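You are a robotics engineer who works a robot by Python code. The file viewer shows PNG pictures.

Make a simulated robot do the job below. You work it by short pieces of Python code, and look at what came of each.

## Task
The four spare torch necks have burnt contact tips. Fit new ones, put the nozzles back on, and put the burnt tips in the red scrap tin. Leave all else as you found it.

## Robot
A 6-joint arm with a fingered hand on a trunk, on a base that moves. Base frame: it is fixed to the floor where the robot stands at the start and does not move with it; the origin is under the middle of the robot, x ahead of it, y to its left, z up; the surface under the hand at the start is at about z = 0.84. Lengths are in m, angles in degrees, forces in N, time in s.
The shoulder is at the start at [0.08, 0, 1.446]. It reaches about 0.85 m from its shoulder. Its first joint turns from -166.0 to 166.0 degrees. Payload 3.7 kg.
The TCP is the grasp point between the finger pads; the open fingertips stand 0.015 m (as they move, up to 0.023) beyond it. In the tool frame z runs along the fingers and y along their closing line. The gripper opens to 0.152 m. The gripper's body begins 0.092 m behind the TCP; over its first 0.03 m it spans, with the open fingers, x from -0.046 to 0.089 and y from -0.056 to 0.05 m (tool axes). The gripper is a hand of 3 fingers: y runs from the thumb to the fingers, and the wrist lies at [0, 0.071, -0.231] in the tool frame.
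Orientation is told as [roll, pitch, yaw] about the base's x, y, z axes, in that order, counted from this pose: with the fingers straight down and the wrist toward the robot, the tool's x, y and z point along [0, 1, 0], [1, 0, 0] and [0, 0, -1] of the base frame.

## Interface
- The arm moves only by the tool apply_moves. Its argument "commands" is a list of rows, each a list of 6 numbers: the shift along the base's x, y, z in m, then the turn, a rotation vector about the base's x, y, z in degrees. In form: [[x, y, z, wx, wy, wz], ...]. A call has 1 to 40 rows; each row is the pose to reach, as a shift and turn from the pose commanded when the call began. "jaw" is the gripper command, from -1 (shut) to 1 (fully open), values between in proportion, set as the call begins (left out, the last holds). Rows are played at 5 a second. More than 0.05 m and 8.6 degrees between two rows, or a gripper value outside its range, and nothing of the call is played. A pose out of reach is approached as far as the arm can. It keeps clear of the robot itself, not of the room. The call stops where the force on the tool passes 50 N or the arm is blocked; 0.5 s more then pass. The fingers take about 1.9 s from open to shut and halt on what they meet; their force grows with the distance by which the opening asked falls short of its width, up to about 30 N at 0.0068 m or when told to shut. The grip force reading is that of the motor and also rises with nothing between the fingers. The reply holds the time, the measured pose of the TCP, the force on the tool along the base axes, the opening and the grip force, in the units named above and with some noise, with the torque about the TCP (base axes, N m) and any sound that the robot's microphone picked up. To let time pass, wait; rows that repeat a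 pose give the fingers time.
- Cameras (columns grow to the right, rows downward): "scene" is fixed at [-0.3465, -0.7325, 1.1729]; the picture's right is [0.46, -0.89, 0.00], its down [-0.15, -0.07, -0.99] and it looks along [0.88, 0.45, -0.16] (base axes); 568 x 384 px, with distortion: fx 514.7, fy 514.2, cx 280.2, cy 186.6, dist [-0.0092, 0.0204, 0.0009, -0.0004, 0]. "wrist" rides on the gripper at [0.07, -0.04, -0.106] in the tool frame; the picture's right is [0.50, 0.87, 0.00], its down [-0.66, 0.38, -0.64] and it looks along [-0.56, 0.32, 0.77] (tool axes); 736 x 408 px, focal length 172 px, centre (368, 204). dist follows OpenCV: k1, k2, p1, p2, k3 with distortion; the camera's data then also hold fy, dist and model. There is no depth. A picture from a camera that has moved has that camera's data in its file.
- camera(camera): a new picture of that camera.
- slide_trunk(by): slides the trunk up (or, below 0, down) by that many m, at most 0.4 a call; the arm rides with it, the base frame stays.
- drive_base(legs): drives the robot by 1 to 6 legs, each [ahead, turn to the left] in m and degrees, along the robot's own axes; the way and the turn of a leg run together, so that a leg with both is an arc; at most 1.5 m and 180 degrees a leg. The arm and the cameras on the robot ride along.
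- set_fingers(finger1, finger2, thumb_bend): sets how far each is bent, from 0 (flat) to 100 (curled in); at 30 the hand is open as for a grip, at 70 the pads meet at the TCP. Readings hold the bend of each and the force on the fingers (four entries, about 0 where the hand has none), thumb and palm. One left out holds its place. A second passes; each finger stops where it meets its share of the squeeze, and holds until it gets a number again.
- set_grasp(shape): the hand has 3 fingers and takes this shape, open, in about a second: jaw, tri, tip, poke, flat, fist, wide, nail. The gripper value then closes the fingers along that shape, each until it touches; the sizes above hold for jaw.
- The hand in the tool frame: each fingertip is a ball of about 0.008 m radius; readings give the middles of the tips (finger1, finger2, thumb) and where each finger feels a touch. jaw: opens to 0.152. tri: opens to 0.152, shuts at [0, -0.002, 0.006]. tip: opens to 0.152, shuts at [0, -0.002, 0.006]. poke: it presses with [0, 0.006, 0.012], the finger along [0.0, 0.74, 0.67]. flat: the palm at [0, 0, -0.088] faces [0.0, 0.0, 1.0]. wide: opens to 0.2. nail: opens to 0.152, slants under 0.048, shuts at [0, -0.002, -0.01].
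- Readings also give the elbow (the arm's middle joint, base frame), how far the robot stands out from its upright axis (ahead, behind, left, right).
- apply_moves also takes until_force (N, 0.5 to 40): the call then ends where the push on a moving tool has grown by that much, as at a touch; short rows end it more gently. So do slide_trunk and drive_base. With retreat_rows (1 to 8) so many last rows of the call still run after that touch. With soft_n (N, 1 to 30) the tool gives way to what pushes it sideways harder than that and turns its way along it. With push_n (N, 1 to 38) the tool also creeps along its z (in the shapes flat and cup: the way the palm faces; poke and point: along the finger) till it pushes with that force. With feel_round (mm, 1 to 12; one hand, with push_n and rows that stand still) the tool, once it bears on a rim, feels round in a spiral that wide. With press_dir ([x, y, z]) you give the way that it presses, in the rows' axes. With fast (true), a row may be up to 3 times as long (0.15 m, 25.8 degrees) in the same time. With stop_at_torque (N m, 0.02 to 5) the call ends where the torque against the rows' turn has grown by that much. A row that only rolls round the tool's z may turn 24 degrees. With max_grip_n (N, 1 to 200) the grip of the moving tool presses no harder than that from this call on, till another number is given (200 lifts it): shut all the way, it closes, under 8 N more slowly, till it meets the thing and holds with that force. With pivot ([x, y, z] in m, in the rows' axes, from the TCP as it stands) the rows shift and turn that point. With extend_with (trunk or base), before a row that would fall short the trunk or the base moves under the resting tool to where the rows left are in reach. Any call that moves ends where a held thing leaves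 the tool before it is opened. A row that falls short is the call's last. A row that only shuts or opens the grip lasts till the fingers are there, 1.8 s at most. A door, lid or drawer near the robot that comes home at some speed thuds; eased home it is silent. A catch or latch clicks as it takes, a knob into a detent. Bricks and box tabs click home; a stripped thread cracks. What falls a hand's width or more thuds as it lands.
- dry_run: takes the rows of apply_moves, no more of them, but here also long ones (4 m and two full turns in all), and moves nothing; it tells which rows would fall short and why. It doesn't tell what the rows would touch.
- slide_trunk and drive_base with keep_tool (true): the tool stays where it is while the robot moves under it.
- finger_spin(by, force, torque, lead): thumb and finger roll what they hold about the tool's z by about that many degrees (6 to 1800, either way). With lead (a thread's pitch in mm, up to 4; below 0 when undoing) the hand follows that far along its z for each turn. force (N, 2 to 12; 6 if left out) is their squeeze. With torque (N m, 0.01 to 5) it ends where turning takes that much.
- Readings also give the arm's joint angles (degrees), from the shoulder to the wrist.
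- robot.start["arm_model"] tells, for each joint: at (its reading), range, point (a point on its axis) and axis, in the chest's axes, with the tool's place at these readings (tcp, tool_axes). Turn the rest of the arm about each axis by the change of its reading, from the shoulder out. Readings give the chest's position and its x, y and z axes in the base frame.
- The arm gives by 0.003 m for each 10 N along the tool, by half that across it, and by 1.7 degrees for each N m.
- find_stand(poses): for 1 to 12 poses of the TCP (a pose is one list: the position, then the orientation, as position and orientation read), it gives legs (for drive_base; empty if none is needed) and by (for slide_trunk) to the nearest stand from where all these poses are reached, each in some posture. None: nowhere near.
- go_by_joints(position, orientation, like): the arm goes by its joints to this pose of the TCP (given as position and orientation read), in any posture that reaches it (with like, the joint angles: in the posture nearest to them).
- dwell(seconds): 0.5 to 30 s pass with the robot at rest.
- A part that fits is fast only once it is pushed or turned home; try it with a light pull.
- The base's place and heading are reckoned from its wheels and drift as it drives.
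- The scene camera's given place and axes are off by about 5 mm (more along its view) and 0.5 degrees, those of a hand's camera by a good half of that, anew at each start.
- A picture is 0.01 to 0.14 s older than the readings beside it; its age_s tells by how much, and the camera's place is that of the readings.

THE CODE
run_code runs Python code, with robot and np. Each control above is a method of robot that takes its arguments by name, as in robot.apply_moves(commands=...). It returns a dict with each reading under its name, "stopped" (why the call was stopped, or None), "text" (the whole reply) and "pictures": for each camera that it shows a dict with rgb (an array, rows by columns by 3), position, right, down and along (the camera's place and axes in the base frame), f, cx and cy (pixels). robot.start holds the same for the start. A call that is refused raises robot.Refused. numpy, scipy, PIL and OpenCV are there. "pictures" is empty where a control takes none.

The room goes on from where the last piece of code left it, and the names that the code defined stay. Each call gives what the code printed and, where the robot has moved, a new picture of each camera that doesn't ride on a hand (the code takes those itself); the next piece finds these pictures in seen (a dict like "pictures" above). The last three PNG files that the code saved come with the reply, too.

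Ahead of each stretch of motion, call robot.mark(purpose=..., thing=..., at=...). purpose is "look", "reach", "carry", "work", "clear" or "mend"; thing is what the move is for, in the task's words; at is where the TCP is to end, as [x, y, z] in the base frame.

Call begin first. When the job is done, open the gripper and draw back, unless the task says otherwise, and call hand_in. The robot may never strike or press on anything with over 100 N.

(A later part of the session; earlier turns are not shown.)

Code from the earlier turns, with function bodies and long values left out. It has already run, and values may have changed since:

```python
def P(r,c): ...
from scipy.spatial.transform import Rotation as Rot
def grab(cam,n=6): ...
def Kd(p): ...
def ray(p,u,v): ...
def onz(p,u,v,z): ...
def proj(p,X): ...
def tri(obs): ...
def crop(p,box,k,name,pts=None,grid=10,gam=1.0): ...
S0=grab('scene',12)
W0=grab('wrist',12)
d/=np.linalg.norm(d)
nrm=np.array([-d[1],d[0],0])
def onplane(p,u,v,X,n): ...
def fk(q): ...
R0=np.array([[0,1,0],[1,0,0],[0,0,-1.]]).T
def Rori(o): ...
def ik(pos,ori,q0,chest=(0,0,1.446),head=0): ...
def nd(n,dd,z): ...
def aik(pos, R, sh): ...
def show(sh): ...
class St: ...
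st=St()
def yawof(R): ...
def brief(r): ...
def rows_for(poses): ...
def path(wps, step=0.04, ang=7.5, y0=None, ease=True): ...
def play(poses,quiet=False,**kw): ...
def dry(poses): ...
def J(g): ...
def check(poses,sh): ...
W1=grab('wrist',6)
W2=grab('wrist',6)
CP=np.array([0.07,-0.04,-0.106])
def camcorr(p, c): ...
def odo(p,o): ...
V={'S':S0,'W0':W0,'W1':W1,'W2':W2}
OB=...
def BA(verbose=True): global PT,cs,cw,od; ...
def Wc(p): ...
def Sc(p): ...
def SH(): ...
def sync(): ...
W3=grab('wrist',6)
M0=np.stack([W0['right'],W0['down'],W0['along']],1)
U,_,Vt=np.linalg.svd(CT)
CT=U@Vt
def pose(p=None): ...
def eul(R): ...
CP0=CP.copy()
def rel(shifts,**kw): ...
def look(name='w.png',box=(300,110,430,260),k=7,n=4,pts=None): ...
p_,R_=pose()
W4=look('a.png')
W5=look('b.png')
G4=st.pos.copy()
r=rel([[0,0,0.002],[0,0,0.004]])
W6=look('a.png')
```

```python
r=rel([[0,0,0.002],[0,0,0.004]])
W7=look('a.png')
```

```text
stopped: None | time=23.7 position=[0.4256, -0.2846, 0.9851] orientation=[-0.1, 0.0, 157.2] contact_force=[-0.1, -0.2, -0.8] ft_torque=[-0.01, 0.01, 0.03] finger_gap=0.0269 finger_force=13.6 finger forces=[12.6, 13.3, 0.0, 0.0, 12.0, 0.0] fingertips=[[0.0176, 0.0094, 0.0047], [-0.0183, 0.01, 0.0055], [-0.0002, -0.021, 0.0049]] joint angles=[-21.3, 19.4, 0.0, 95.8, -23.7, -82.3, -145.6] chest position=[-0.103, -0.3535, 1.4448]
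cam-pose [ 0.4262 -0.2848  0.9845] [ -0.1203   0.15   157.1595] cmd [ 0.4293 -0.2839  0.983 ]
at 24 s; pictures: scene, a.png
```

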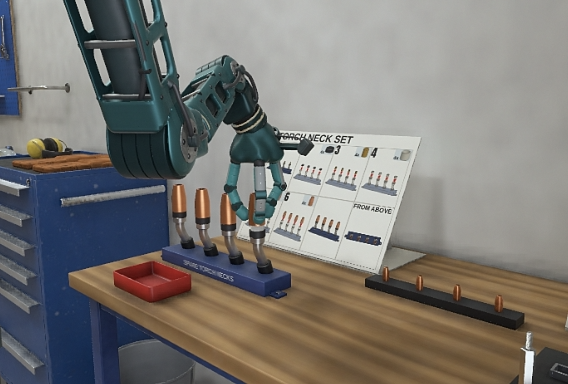

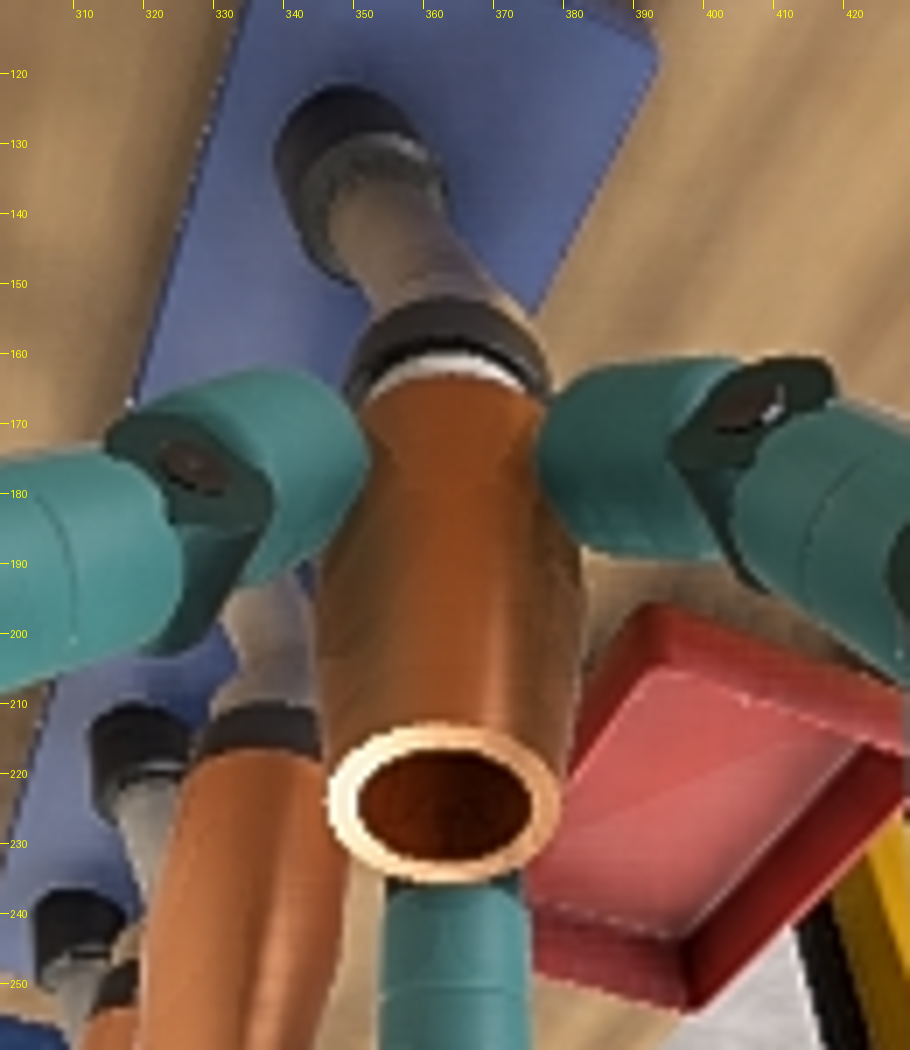

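```python
PKp=np.array([0.41,-0.42]);YP=145
r=play(path([[G4[0],G4[1],1.043,157]],step=0.02))
W8=look('a.png')
```

```text
stopped: None | time=25.5 position=[0.4252, -0.2834, 1.0442] orientation=[0.0, 0.0, 157.2] contact_force=[-0.4, 0.4, -1.0] ft_torque=[-0.01, 0.0, 0.01] finger_gap=0.0275 finger_force=19.9 finger forces=[16.8, 17.7, 0.1, 0.0, 16.6, 0.0] fingertips=[[0.0176, 0.0094, 0.0047], [-0.0177, 0.0093, 0.0061], [-0.0002, -0.021, 0.0049]] joint angles=[-21.3, 23.4, 0.0, 103.2, -23.5, -92.8, -150.2] chest position=[-0.1028, -0.3535, 1.4448]
cam-pose [ 0.4275 -0.2849  1.0447] [ -0.0781   0.0561 157.2285] cmd [ 0.4293 -0.2839  1.043 ]
at 26 s; pictures: scene, a.png
```

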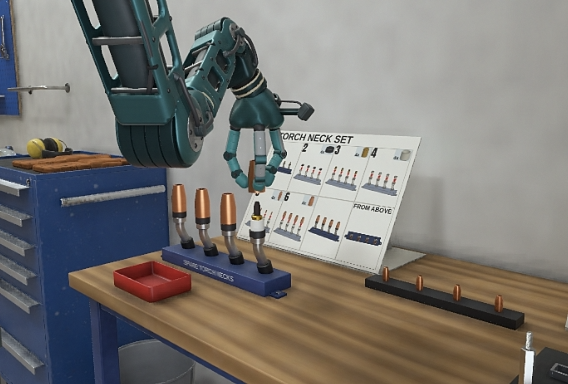

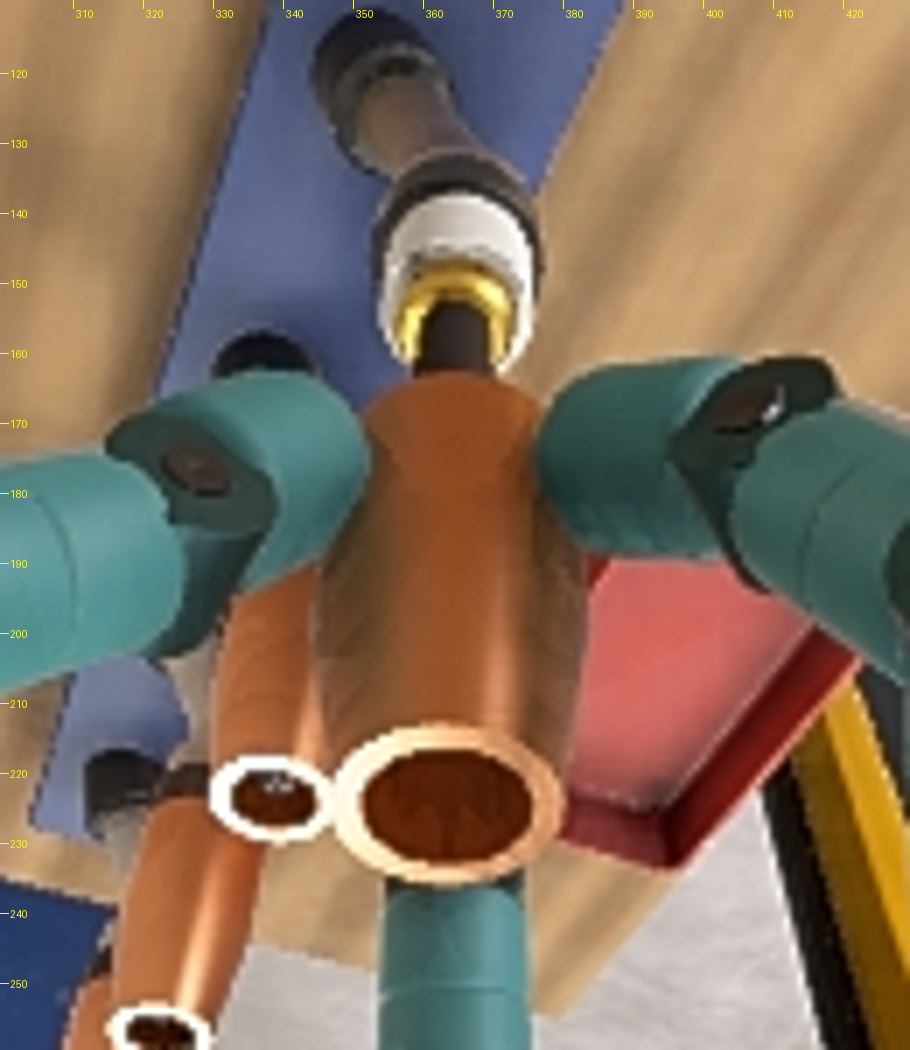

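```python
S3=grab('scene',8); crop(S3,(225,170,290,250),14,'b.png')
robot.mark(purpose='carry',thing='nozzle of torch neck 4',at=[*PKp,0.866])
pp=path([[0.42,-0.35,1.035,151],[*PKp,0.947,YP]]); r=play(pp)
r=robot.slide_trunk(by=-0.07); st.last=r; st.pos=st.pos+[0,0,-0.07]; brief(r)
r=rel([[0,0,-0.005],[0,0,-0.010],[0,0,-0.014],[0,0,-0.018]],until_force=2.5); print(r['text'])
W9=look('a.png')
```

```text
stopped: None | time=27.3 position=[0.4065, -0.4225, 0.9456] orientation=[0.1, -0.2, 145.2] contact_force=[-0.2, 0.8, -0.8] ft_torque=[0.04, 0.01, -0.02] finger_gap=0.0275 finger_force=19.8 finger forces=[16.7, 17.6, 0.1, 0.0, 16.7, 0.1] fingertips=[[0.0176, 0.0094, 0.0047], [-0.0177, 0.0093, 0.0061], [-0.0002, -0.021, 0.0049]] joint angles=[-2.9, 13.7, 0.0, 96.0, -20.4, -75.3, -149.2] chest position=[-0.1027, -0.3534, 1.4448]
stopped: None | time=28.7 position=[0.4063, -0.4219, 0.8785] orientation=[0.1, -0.1, 145.3] contact_force=[-1.4, 0.3, -1.6] ft_torque=[0.02, 0.0, 0.02] finger_gap=0.0275 finger_force=20.2 finger forces=[16.7, 17.6, 0.0, 0.0, 16.7, 0.1] fingertips=[[0.0176, 0.0094, 0.0047], [-0.0177, 0.0093, 0.0061], [-0.0002, -0.021, 0.0049]] joint angles=[-2.9, 13.7, 0.0, 96.2, -20.4, -75.4, -149.2] chest position=[-0.1032, -0.3532, 1.3741]
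stopped: stopped in row 4: the force on the tool changed by as much as was asked; the commanded pose now lies on the row's line, as far along as the tool got | time=30.3 position=[0.4064, -0.4221, 0.863] orientation=[0.1, -0.2, 145.3] contact_force=[-0.5, -0.3, 0.4] ft_torque=[-0.04, 0.03, 0.0] finger_gap=0.0276 finger_force=19.3 finger forces=[16.9, 17.9, 0.0, 0.0, 17.2, 0.0] fingertips=[[0.0176, 0.0094, 0.0047], [-0.0177, 0.0093, 0.0061], [-0.0005, -0.0191, 0.0053]] joint angles=[-2.9, 13.4, 0.0, 93.1, -20.7, -72.3, -148.0] chest position=[-0.1035, -0.3531, 1.3741]
time: 30.3
position: [0.4064, -0.4221, 0.863]
orientation: [0.1, -0.2, 145.3]
contact_force: [-0.5, -0.3, 0.4]
ft_torque: [-0.04, 0.03, 0.0]
finger_gap: 0.0276
finger_force: 19.3
shape: tip
bend: [64.0, 64.0, 63.0]
finger forces: [16.9, 17.9, 0.0, 0.0, 17.2, 0.0]
fingertips: [[0.0176, 0.0094, 0.0047], [-0.0177, 0.0093, 0.0061], [-0.0005, -0.0191, 0.0053]]
touch: [[0.013, 0.0068, 0.0047], [-0.0132, 0.0085, 0.0055], [-0.0009, -0.0146, 0.0051]]
joint angles: [-2.9, 13.4, 0.0, 93.1, -20.7, -72.3, -148.0]
elbow: [0.0905, -0.3689, 1.0541]
joints allow a turn about the tool's z of: [80.0, -20.0]
trunk travel left (down, up): [-0.736, 0.104]
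robot x, y, heading: [-0.1014, -0.3546, -5.9]
stands out: [0.578, 0.268, 0.304, 0.304]
chest position: [-0.1035, -0.3531, 1.3741]
chest axes: [[0.9945, -0.1048, 0.0001], [0.1048, 0.9945, 0.0], [-0.0001, 0.0, 1.0]]
stopped in row 4: the force on the tool changed by as much as was asked; the commanded pose now lies on the row's line, as far along as the tool got
cam-pose [ 0.409  -0.4214  0.8629] [ -0.1664  -0.1552 145.162 ] cmd [ 0.4064 -0.4221  0.863 ]
at 30 s; pictures: scene, b.png, a.png
```

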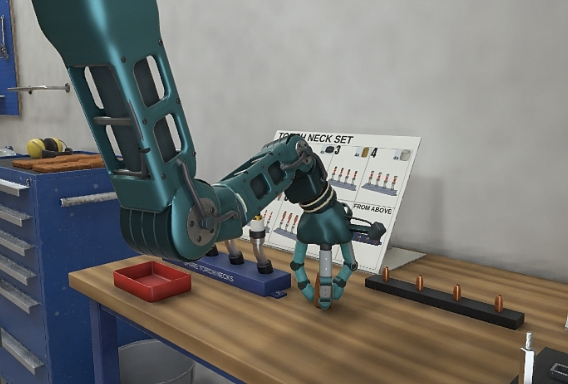

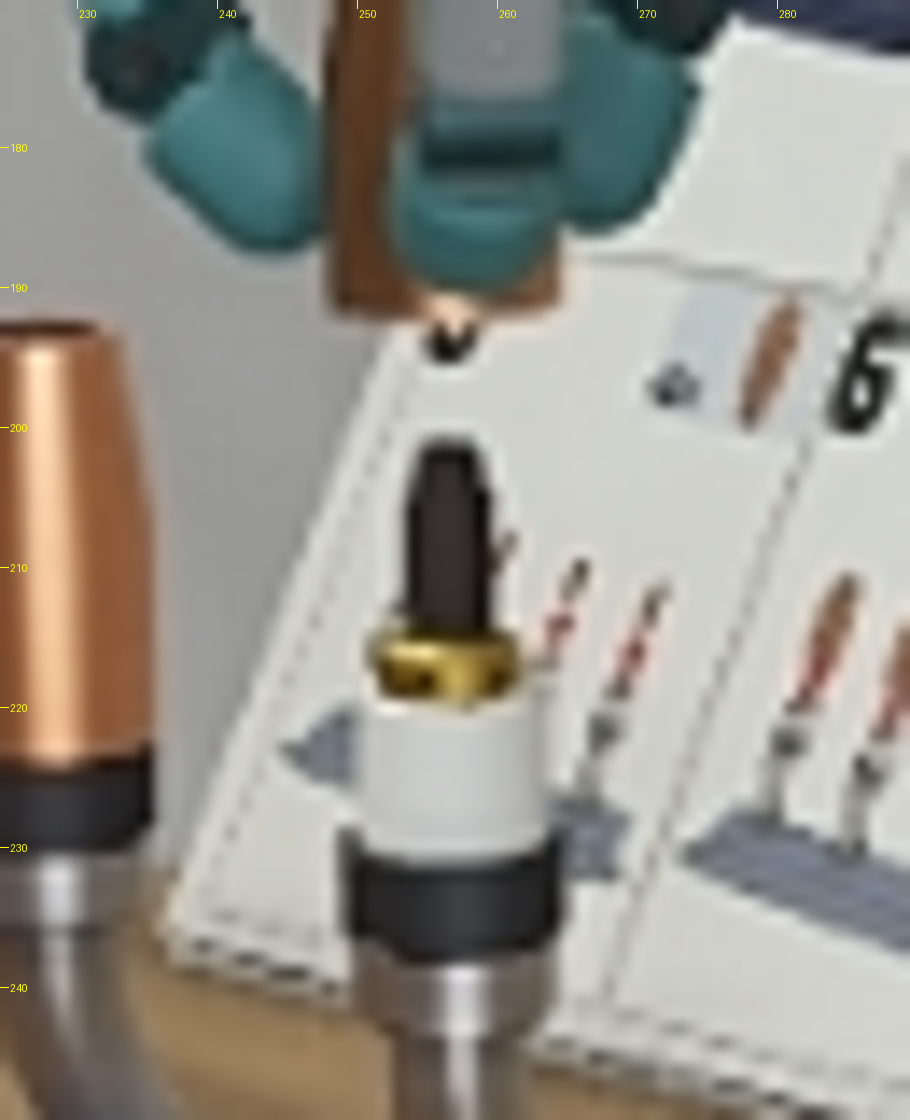

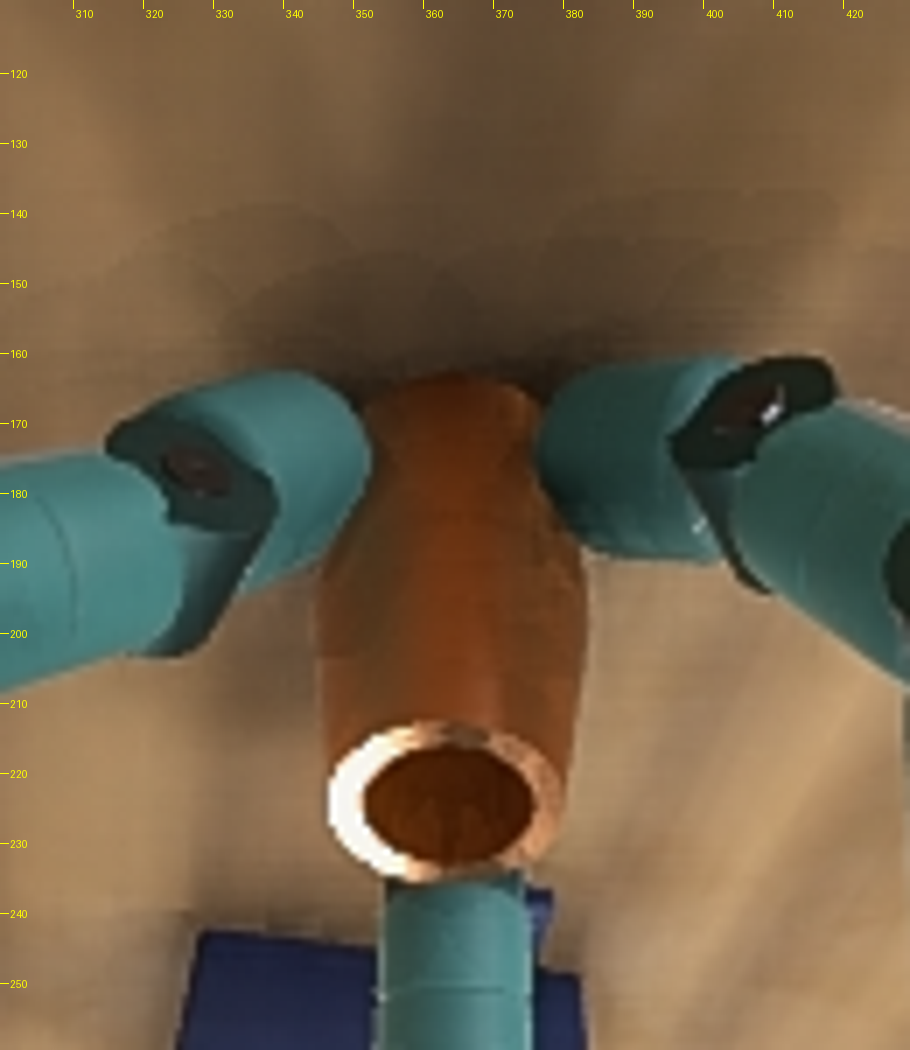

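```python
st.pos=np.array([*PKp,0.863]); st.R=Rori([0,0,YP]); PARKZ=0.863
def play(poses,quiet=False,**kw):
    r=robot.apply_moves(commands=[[float(x) for x in row] for row in rows_for(poses)],**kw); st.last=r
    if r['stopped'] is None and not any(k in kw for k in('push_n','soft_n')): st.pos=np.array(poses[-1][0]);st.R=poses[-1][1]
    else:
        m=(np.array(r['position'])+pose()[0])/2; pts=[(st.pos,st.R)]+list(poses); best=None
        for (a,Ra),(b,Rb) in zip(pts[:-1],pts[1:]):
            a=np.array(a);v=np.array(b)-a; t=np.clip((m-a)@v/(v@v),0,1) if v@v>1e-12 else 1; q=a+t*v; e=np.linalg.norm(q-m)
            if best is None or e<best[0]: best=(e,q,Rot.from_rotvec(t*Rot.from_matrix(Rb@Ra.T).as_rotvec()).as_matrix()@Ra)
        st.pos,st.R=best[1],best[2]
        if 'push_n' in kw: st.pos=np.array([*st.pos[:2],m[2]])
    if not quiet: brief(r)
    return r
def brief(r):
    ks=['time','position','orientation','contact_force','mean force','ft_torque','finger_gap','finger_force']
    ft=np.array(r['fingertips'])
    print('stopped:',r['stopped'],'|',' '.join(f"{k}={r.get(k)}" for k in ks if k in r),'mid',np.round(ft.mean(0)*1000,1),'ff',r['finger forces'][:5],'chestz',r['chest position'][2])
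    for l in r['text'].split('\n'):
        if any(w in l for w in('sound','click','thud','heard','crack')): print('   >>',l)
GAP=0.048
robot.mark(purpose='clear',thing='nozzle of torch neck 4',at=[*PKp,0.93])
r=play([(st.pos,st.R)],jaw=J(GAP),quiet=True)
robot.mark(purpose='reach',thing='burnt contact tip of neck 4',at=[G4[0],G4[1],0.99])
pp=path([[*PKp,0.925,YP],[0.414,-0.385,0.995,148],[0.425,-0.315,1.032,154],[G4[0],G4[1],1.022,157]]);r=play(pp)
W10=look('a.png',pts=[[*PT['n4'][:2],0.9988],[*PT['n4'][:2],0.9725]])
```

```text
stopped: None | time=33.6 position=[0.4236, -0.2827, 1.022] orientation=[0.1, 0.2, 157.1] contact_force=[0.5, 0.1, -0.6] ft_torque=[-0.03, -0.04, 0.03] finger_gap=0.0489 finger_force=0.1 mid [0.2 0.1 6. ] ff [0.0, 0.1, 0.0, 0.0, 0.0] chestz 1.3741
cam-pose [ 0.4259 -0.2843  1.022 ] [  0.0389   0.1766 157.1262] cmd [ 0.4293 -0.2839  1.022 ]
at 34 s; pictures: scene, a.png
```

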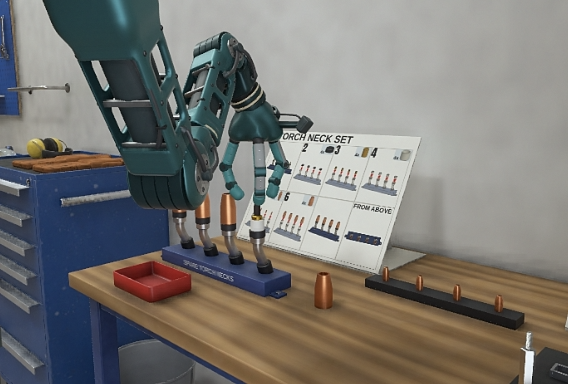

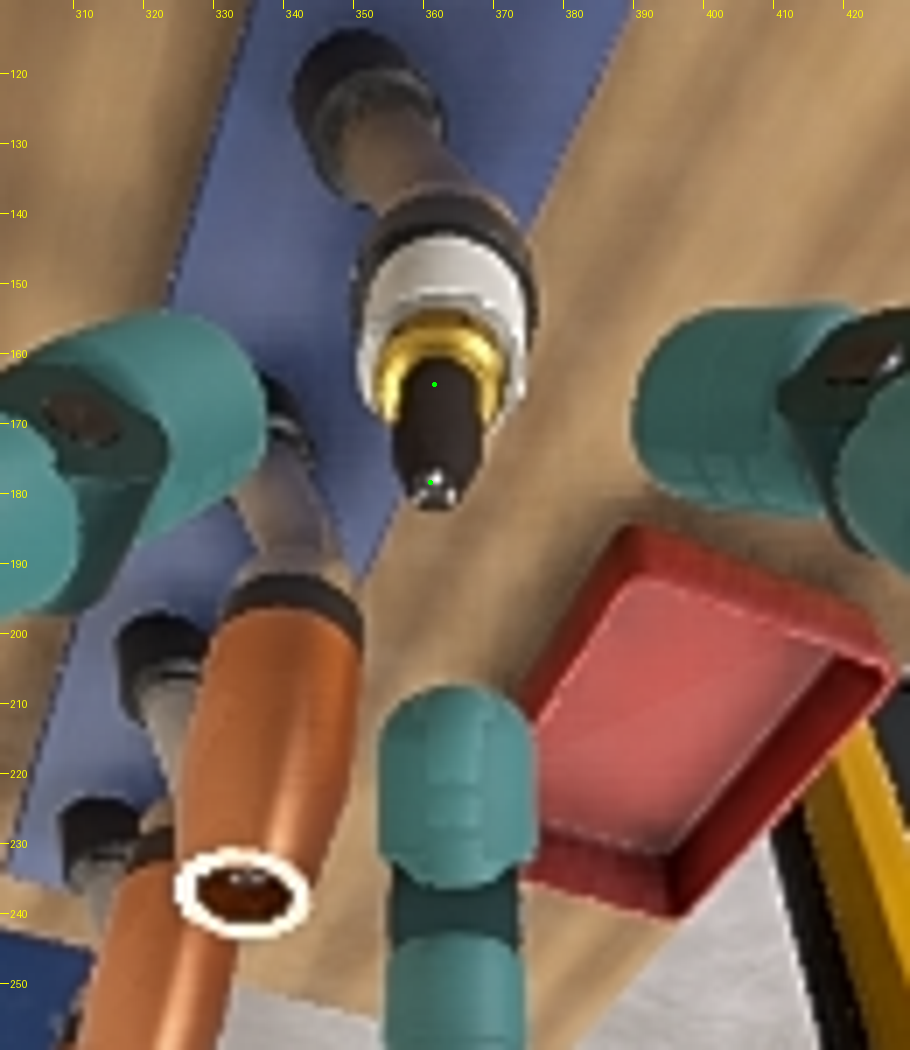

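```python
TC=dict(position=CP,right=CT[:,0],down=CT[:,1],along=CT[:,2],f=172.,cx=368.,cy=204.)
def tproj(X): return proj(Wc(TC),np.array(X,float))
def tback(u,v,zt): return onz(Wc(TC),u,v,zt)
print(tproj([0,0.0005,-0.0303]),tback(363.6,224,-0.0303), tproj([[0,0,0.06],[0,0,0.02],[0,0,0]]))
def off(p,u,v,z):
    P_,R_=pose(p); zt=(P_[2]+st.last['position'][2]+st.pos[2])/3-z
    t=tback(u,v,zt); return (R_@np.array([t[0],t[1],0]))[:2]
print(off(W10,361.3,179.3,0.9988),off(W10,362,165,0.9725))
for nm,q in dict(W3=W3,W4=W4,W5=W5,W6=W6,W7=W7,W8=W8,W10=W10).items(): print(nm,pose(q)[0])
```

```text
[365.2149 223.0776] [-0.0012 -0.     -0.0303] [[364.95   159.5487]
 [364.8106 180.2843]
 [364.7168 194.2403]]
[0.003  0.0013] [0.0028 0.0011]
W3 [ 0.43   -0.2829  1.0293]
W4 [ 0.4276 -0.2859  0.9746]
W5 [ 0.4286 -0.2849  0.9743]
W6 [ 0.4289 -0.285   0.9765]
W7 [ 0.4262 -0.2848  0.9845]
W8 [ 0.4275 -0.2849  1.0447]
W10 [ 0.4259 -0.2843  1.022 ]
at 34 s; pictures: none, as the robot has not moved
```

```python
TB=np.array([0.0009,0.0003,0])
def off(p,u,v,z):
    P_,R_=pose(p); zt=(P_[2]+st.last['position'][2]+st.pos[2])/3-z
    t=tback(u,v,zt)+TB; return (R_@np.array([t[0],t[1],0]))[:2]
o=off(W10,361.3,179.3,0.9988); T4=st.pos[:2]+o
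r=play(path([[*T4,0.9905,157]],step=0.02))
W11=look('a.png',box=(325,145,405,235),k=11)
r=rel([[0,0,0]],jaw=-1,max_grip_n=12)
W12=look('b.png',box=(325,145,405,235),k=11); print(r['fingertips'],r.get('touch'))
```

```text
stopped: None | time=34.6 position=[0.4275, -0.2837, 0.9886] orientation=[-0.1, 0.2, 157.0] contact_force=[-0.1, -0.1, 0.6] ft_torque=[0.01, -0.03, 0.01] finger_gap=0.0489 finger_force=0.0 mid [0.2 0.1 6. ] ff [0.0, 0.0, 0.1, 0.0, 0.0] chestz 1.3741
cam-pose [ 0.4287 -0.2836  0.9894] [ -0.1153   0.0643 157.033 ] cmd [ 0.4317 -0.2833  0.9905]
stopped: None | time=36.9 position=[0.4277, -0.2833, 0.9904] orientation=[-0.2, 0.3, 157.0] contact_force=[0.2, -1.9, 4.3] mean force=[0.14, -0.14, 1.07] ft_torque=[-0.05, 0.03, 0.02] finger_gap=0.0121 finger_force=7.1 mid [-0.5  0.9  5.1] ff [4.2, 3.6, 0.0, 0.1, 3.6] chestz 1.375
cam-pose [ 0.4294 -0.2845  0.9909] [ -0.1942   0.2885 157.1289] cmd [ 0.4317 -0.2833  0.9905]
[[0.0106, 0.0077, 0.0053], [-0.0118, 0.0051, 0.0053], [-0.0002, -0.0102, 0.0046]] [[0.0073, 0.0053, 0.0083], [-0.0062, 0.0049, 0.0087], [0.0003, -0.0058, 0.0085]]
at 37 s; pictures: scene, a.png, b.png
```

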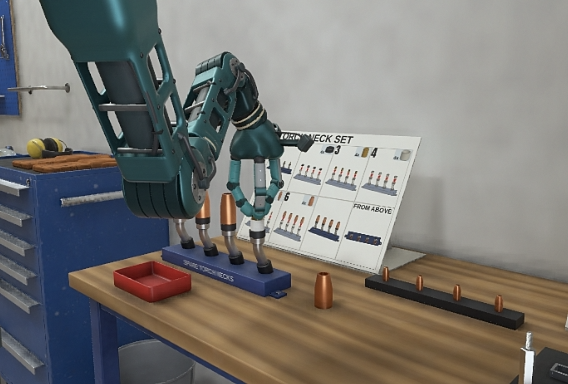

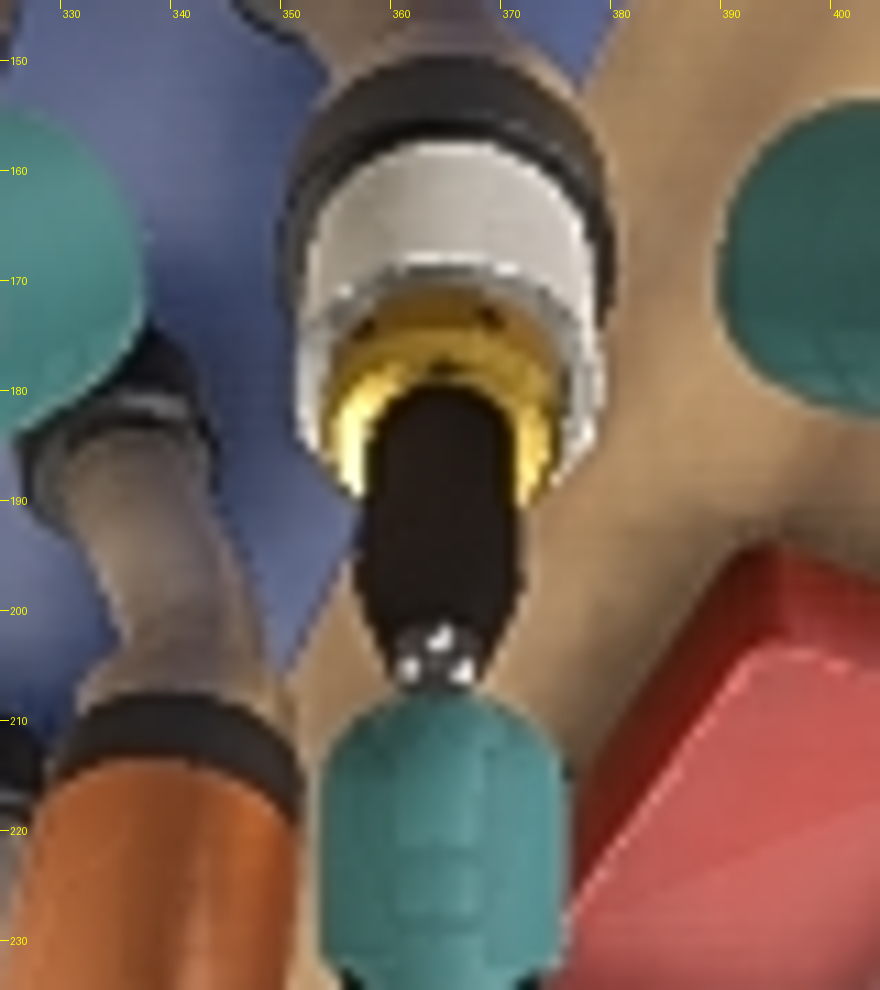

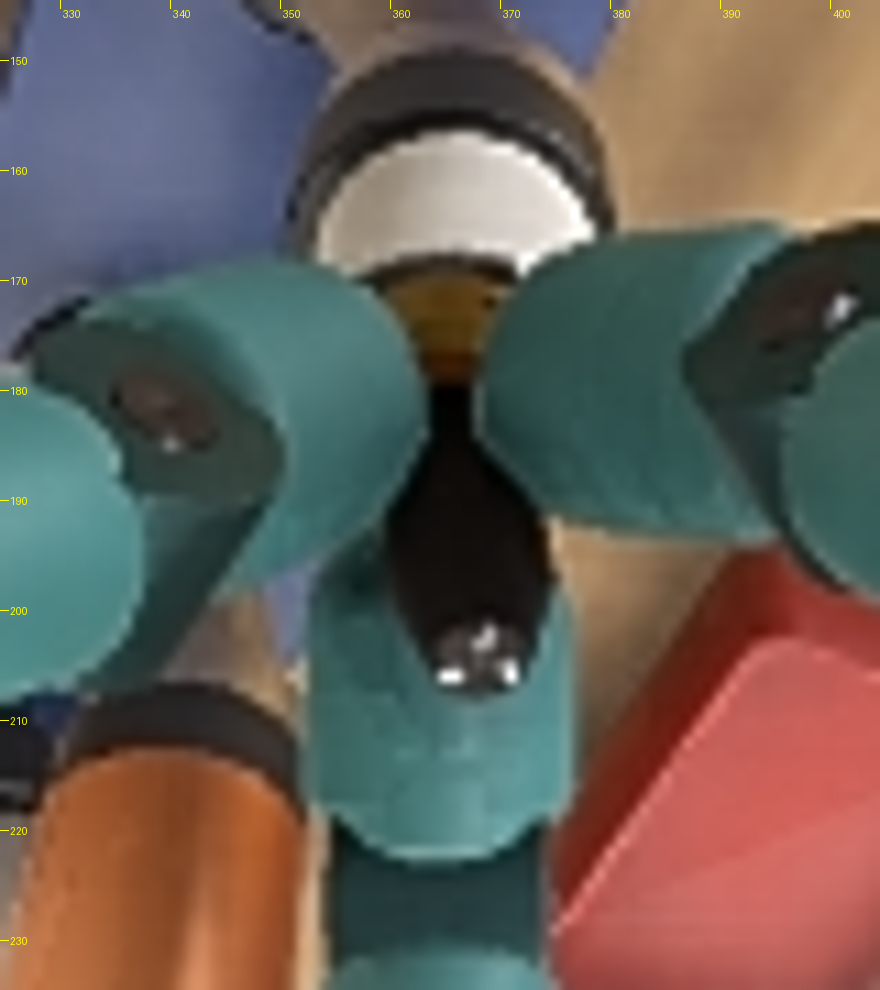

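```python
robot.mark(purpose='work',thing='burnt contact tip of neck 4',at=[*T4,1.02])
r=rel([[0,0,0.002],[0,0,0.004]])
W13=look('a.png',box=(325,145,405,235),k=11); print(r['fingertips'],r.get('touch'))
S4=grab('scene',6); crop(S4,(225,170,290,250),14,'b.png')
```

```text
stopped: None | time=37.8 position=[0.427, -0.2838, 0.991] orientation=[-0.1, 0.2, 157.0] contact_force=[2.9, 0.6, -0.5] ft_torque=[0.03, -0.03, -0.02] finger_gap=0.0093 finger_force=11.8 mid [0.1 0.8 5.1] ff [8.7, 8.7, 0.1, 0.0, 8.5] chestz 1.3761
cam-pose [ 0.4284 -0.2844  0.9922] [ -0.2399   0.1234 157.0836] cmd [ 0.4317 -0.2833  0.9945]
[[0.0101, 0.0057, 0.005], [-0.0102, 0.0057, 0.0052], [0.0003, -0.0089, 0.0051]] [[0.0065, 0.0036, 0.0075], [-0.0057, 0.0051, 0.0089], [-0.0007, -0.0043, 0.0042]]
at 38 s; pictures: scene, a.png, b.png
```

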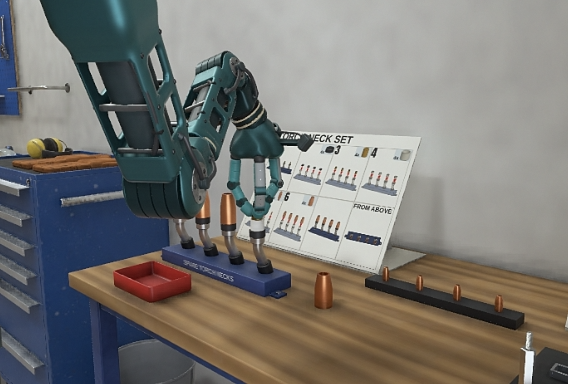

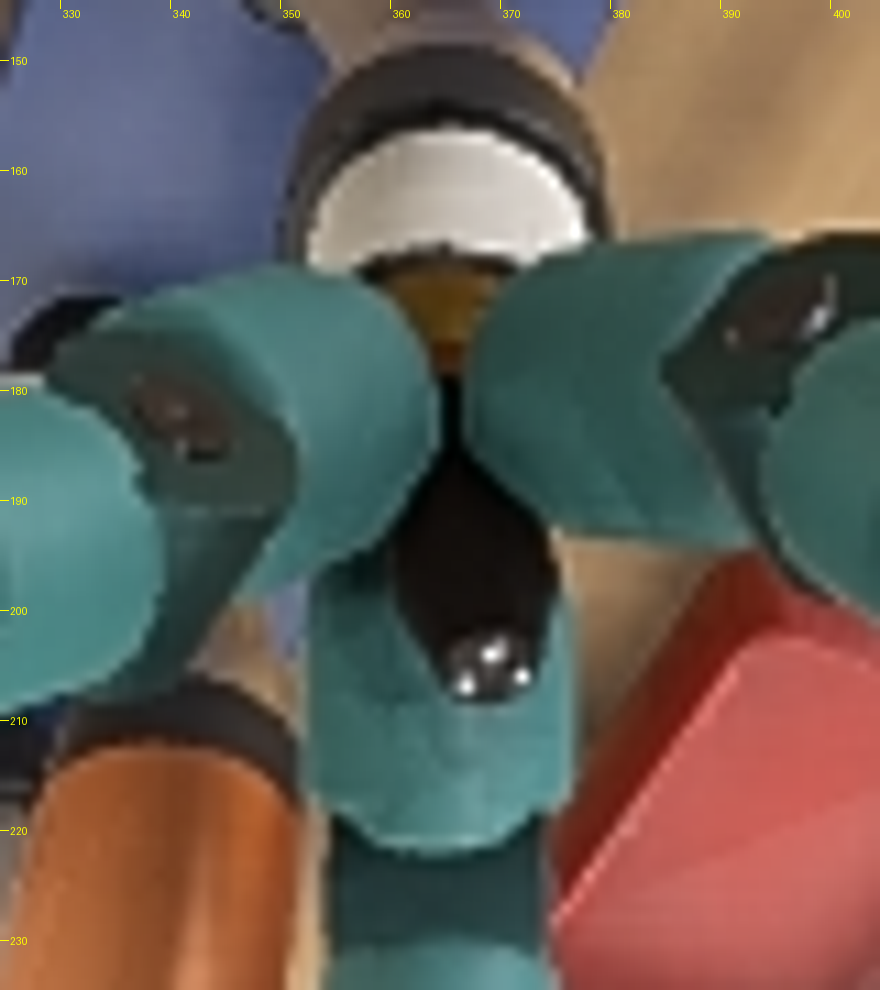

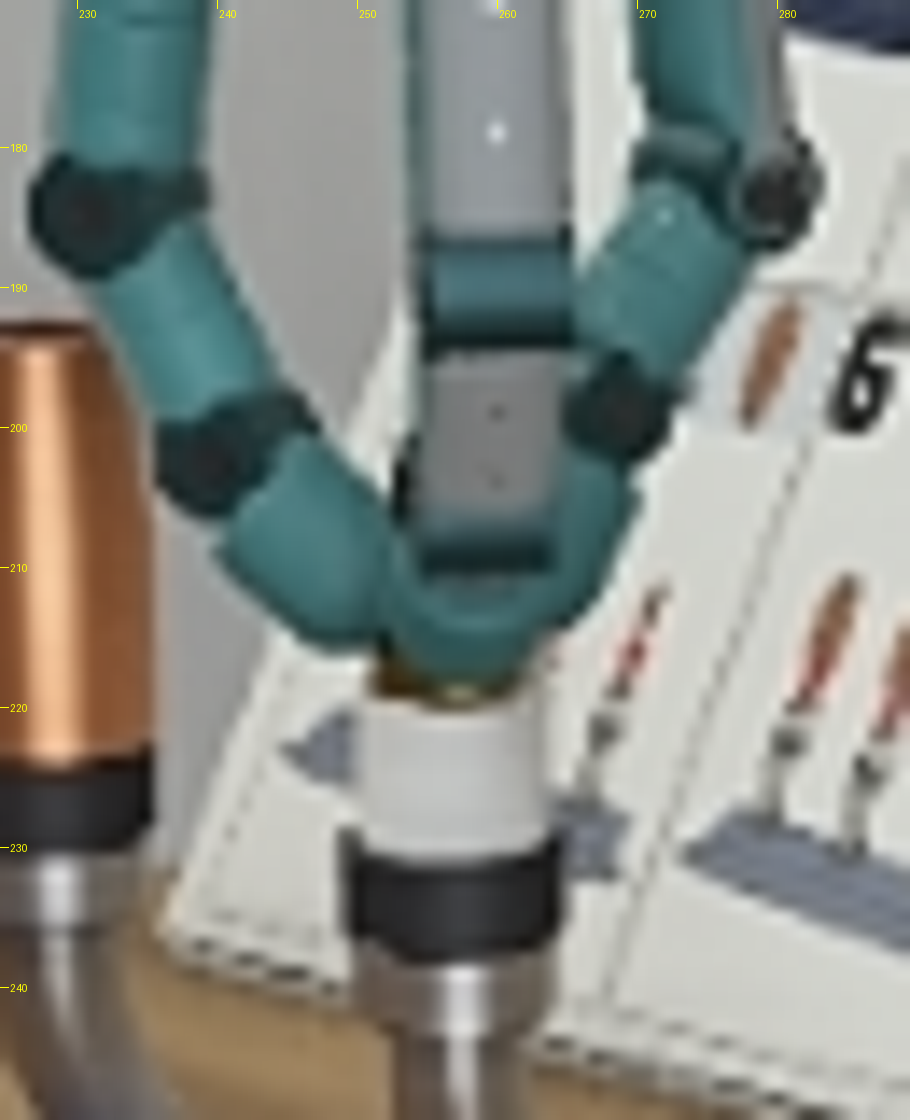

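```python
r=rel([[0.0007,0.0002,0.002],[0.001,0.0003,0.005]])
W14=look('a.png',box=(325,145,405,235),k=11); print(r['fingertips'],r.get('touch'))
S4=grab('scene',6); crop(S4,(225,170,290,250),14,'b.png')
```

```text
stopped: None | time=38.7 position=[0.4289, -0.2838, 0.9977] orientation=[0.0, 0.1, 157.0] contact_force=[0.0, 0.2, 0.0] ft_torque=[0.0, -0.03, -0.01] finger_gap=0.0092 finger_force=12.5 mid [0.1 0.8 5.1] ff [9.1, 9.1, 0.1, 0.1, 9.0] chestz 1.3761
cam-pose [ 0.4304 -0.2854  0.9979] [ -0.101    0.0315 157.1311] cmd [ 0.4327 -0.283   0.9995]
[[0.0101, 0.0057, 0.005], [-0.0102, 0.0057, 0.0052], [0.0003, -0.0089, 0.0051]] [[0.0059, 0.0031, 0.0038], [-0.0052, 0.0041, 0.0052], [0.0003, -0.0034, 0.0054]]
at 39 s; pictures: scene, a.png, b.png
```

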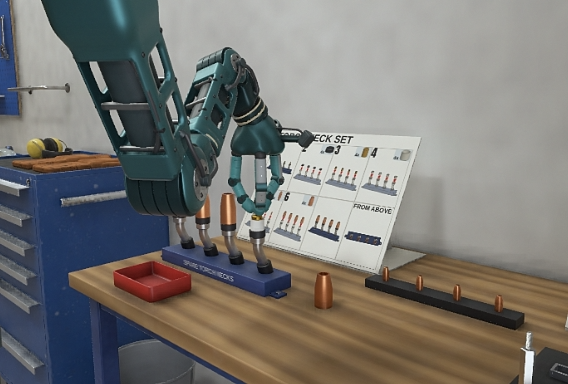

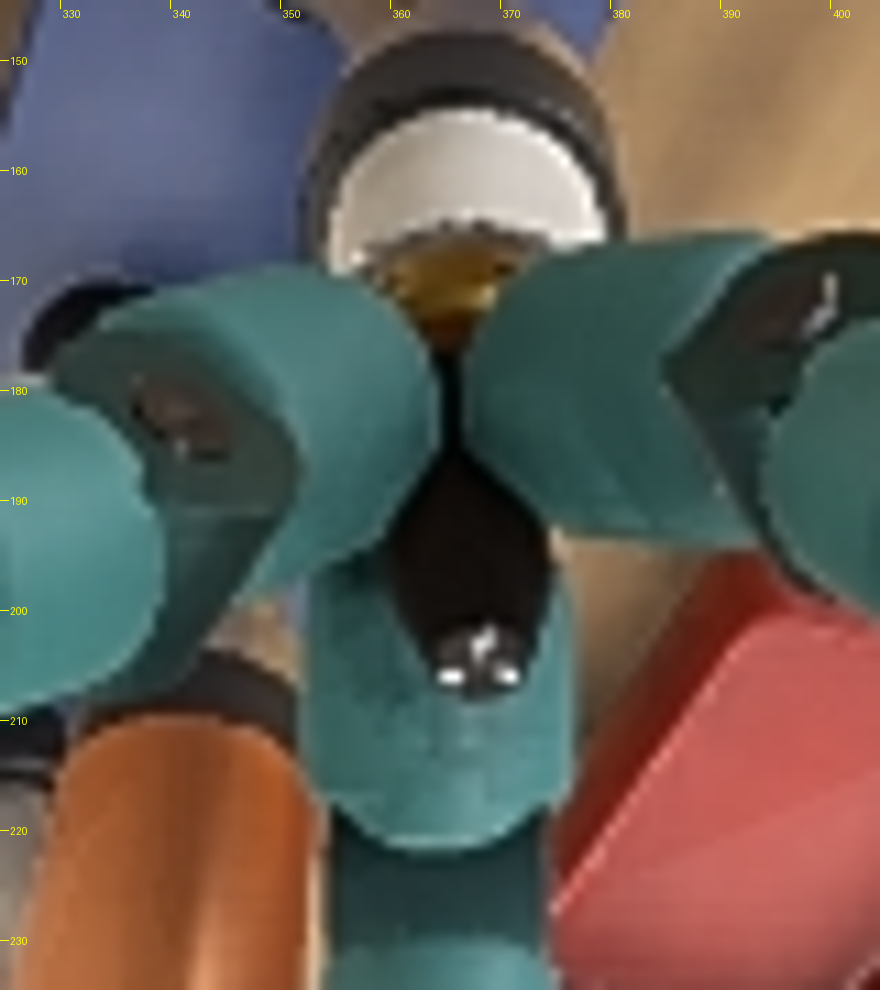

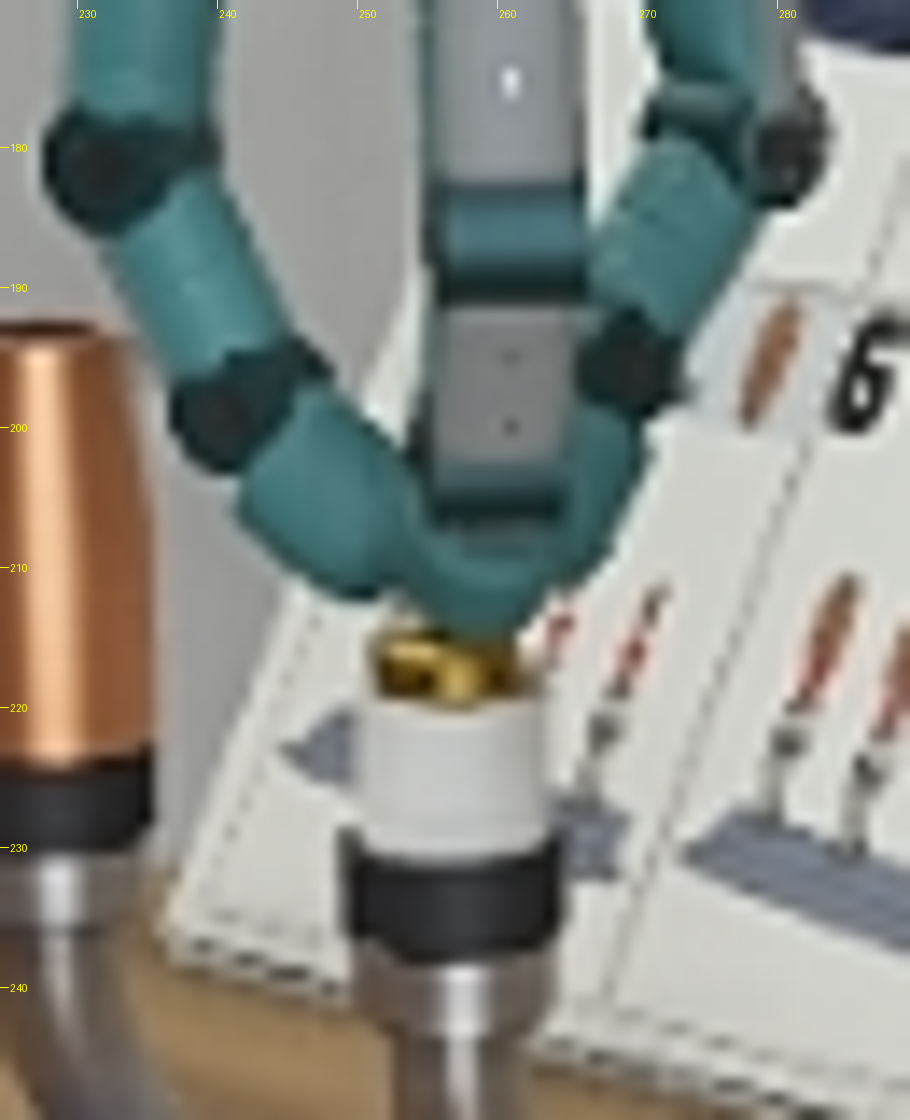

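```python
r=rel([[0,0,0.008],[0,0,0.022],[0,0,0.035]])
W15=look('a.png',box=(325,130,405,220),k=11); print(r['fingertips'],r.get('touch'))
S4=grab('scene',8); crop(S4,(225,165,290,245),14,'b.png')
```

```text
stopped: None | time=39.8 position=[0.4292, -0.2857, 1.0324] orientation=[-0.1, 0.1, 157.0] contact_force=[0.3, -0.7, -1.5] ft_torque=[0.01, 0.0, -0.03] finger_gap=0.0101 finger_force=12.4 mid [0.1 0.8 5.1] ff [9.3, 9.3, 0.0, 0.0, 9.2] chestz 1.3761
cam-pose [ 0.4302 -0.2862  1.0322] [ -0.1737   0.0649 157.1323] cmd [ 0.4327 -0.283   1.0345]
[[0.0101, 0.0057, 0.005], [-0.0102, 0.0057, 0.0052], [0.0003, -0.0089, 0.0051]] [[0.0062, 0.0039, 0.0051], [-0.0051, 0.0044, 0.0056], [-0.0002, -0.004, 0.0053]]
at 40 s; pictures: scene, a.png, b.png
```

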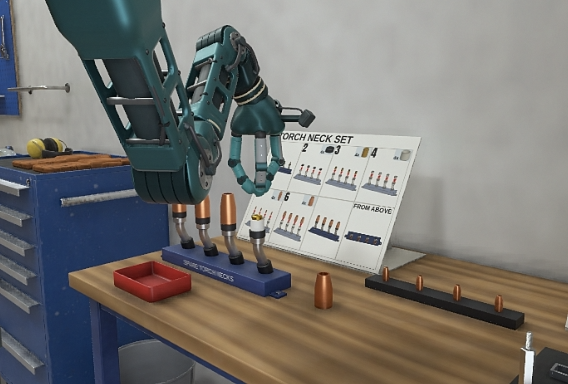

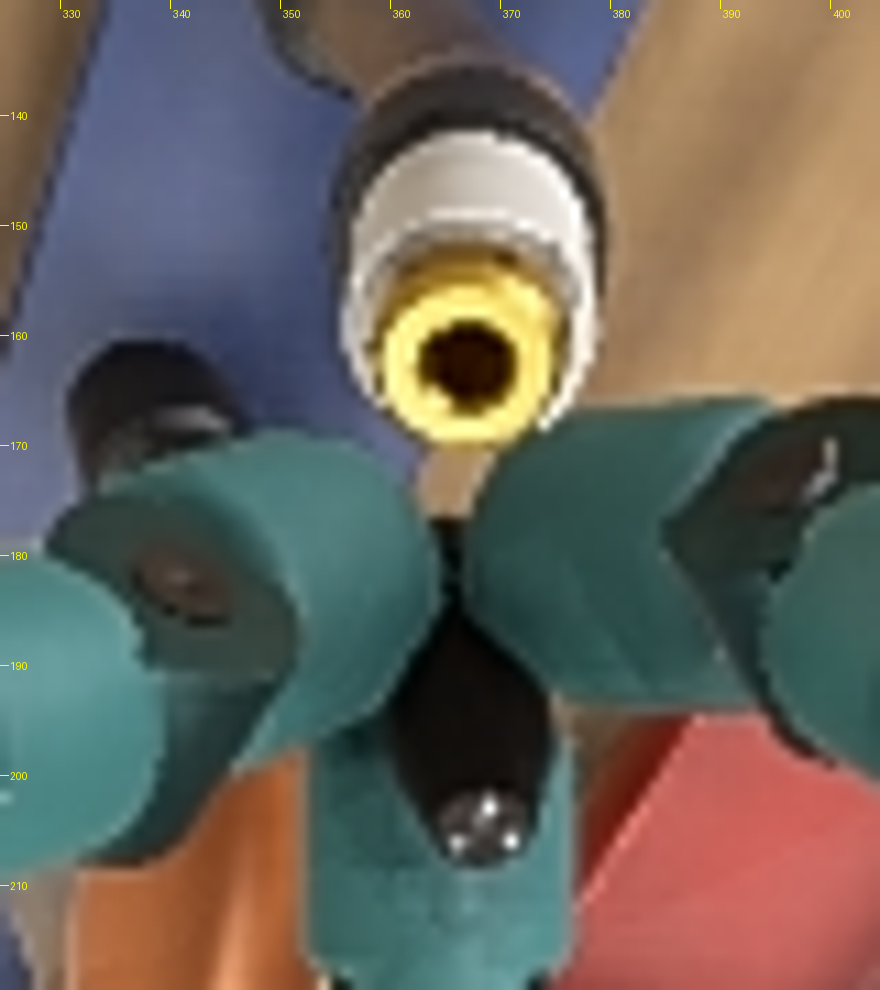

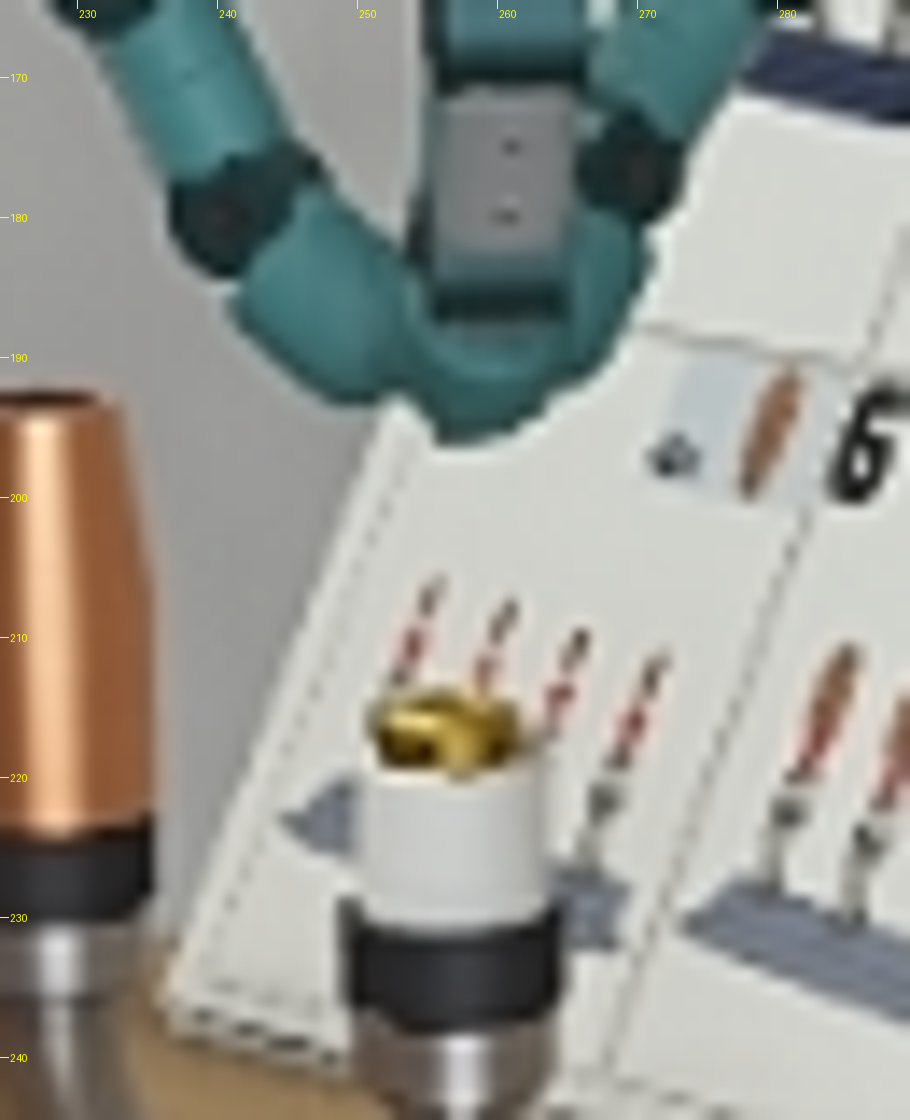

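```python
for q,cs_ in((W3,[(390,186),(428,202.5),(397,238.5)]),(W10,[(389,190),(427.5,206),(396,241)]),(W2,[(405.5,225),(391.5,252.5)])):
    print([onz(Wc(q),*c,0.866) for c in cs_])
print([onz(Sc(S0),*c,0.866) for c in[(113.7,271.5),(152,261),(190.7,273.5),(151.5,286.5)]])
print([onz(Sc(S0),*c,0.8375) for c in[(114.5,284.5),(190.7,289),(151,301.7)]])
N={i:PT['n%d'%i][:2].copy() for i in(1,2,3,4)}
dt=PT['t2'][:2]-PT['t1'][:2]; TPS={i:PT['t1'][:2]+(i-1)*dt for i in(1,2,3,4)}
for i,uv in((3,(457,284.5)),(4,(499,295))): print(TPS[i],onz(Sc(S0),*uv,0.8766))
def handsph(gap):
    S=[]
    for a in(30,150,270):
        e=np.array([np.cos(np.radians(a)),np.sin(np.radians(a)),0])
        for rad,z,rr in((gap/2+.010,.005,.011),(gap/2*.75+.024,-.014,.011),(gap*.15+.052,-.046,.012),(.048,-.07,.012)): S.append((*(e*rad+[0,0,z]),rr))
    S+=[(0,0,-.125,.056),(0.080,-0.046,-.12,.024),(0,.045,-.19,.045),(0,.071,-.231,.05)]
    return np.array(S)
def clear(poses,gap=0.048,skip=(),parked=True,held=None):
    S=handsph(gap)
    if held: S=np.vstack([S,held])
    ob={('n%d'%i):(N[i],0.86,0.992,0.015) for i in N}
    if parked: ob['park']=(PKp,0.84,0.883,0.015)
    out={};mx=dict(D=0,th=0,q7=0);sh=SH()
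    PP=[(st.pos,st.R)]+list(poses)
    for (a,Ra),(b,Rb) in zip(PP[:-1],PP[1:]):
      m=aik(b,Rb,sh);mx['D']=max(mx['D'],m['D']);mx['th']=max(mx['th'],m['th']);mx['q7']=max(mx['q7'],abs(m['q7']))
      for t in(.5,1):
        C=(1-t)*(a+S[:,:3]@Ra.T)+t*(b+S[:,:3]@Rb.T)
        for k,(xy,z0,z1,rr) in ob.items():
            if k in skip: continue
            dd=np.sqrt(((C[:,:2]-xy)**2).sum(1)+(C[:,2]-np.clip(C[:,2],z0,z1))**2)-rr-S[:,3]
            out[k]=min(out.get(k,9),dd.min())
        nn=C@nrm;dv=C@d; cd=((nn-0.695)*-0.92+(C[:,2]-0.84)*0.39); cd=np.hypot(np.maximum(cd,0),np.maximum(dv-0.28,0))-S[:,3]
        out['card']=min(out.get('card',9),cd.min())
    print(len(poses),'rows clear',{k:round(float(v),3) for k,v in out.items() if v<0.06},{k:round(float(v),3) for k,v in mx.items()})
TINC=np.array([0.352,-0.108])
pp=path([[0.39,-0.24,1.032,159],[0.358,-0.15,0.98,158],[0.35,-0.118,0.915,155],[0.35,-0.118,0.876,155]]);clear(pp,0.012,skip=['n4']);dry(pp)
```

```text
[array([ 0.3728, -0.1852,  0.866 ]), array([ 0.2875, -0.1532,  0.866 ]), array([ 0.3254, -0.0332,  0.866 ])]
[array([ 0.3715, -0.183 ,  0.866 ]), array([ 0.2868, -0.1521,  0.866 ]), array([ 0.3262, -0.0352,  0.866 ])]
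[array([ 0.2871, -0.154 ,  0.866 ]), array([ 0.3273, -0.0332,  0.866 ])]
[array([ 0.3225, -0.0394,  0.866 ]), array([ 0.4032, -0.0615,  0.866 ]), array([ 0.3736, -0.1759,  0.866 ]), array([ 0.2901, -0.1557,  0.866 ])]
[array([ 0.3294, -0.0325,  0.8375]), array([ 0.3708, -0.1767,  0.8375]), array([ 0.2919, -0.1513,  0.8375])]
[ 0.4889 -0.6242] [ 0.4874 -0.6236  0.8766]
[ 0.469  -0.6892] [ 0.4665 -0.6883  0.8766]
9 rows clear {'n2': 0.051, 'n3': 0.041} {'D': 0.494, 'th': 106.792, 'q7': 154.16}
every row is in reach
fingertips at the last pose, as now bent (base frame): [[0.337, -0.126, 0.869], [0.345, -0.108, 0.869], [0.355, -0.123, 0.869]]
at 40 s; pictures: scene
```

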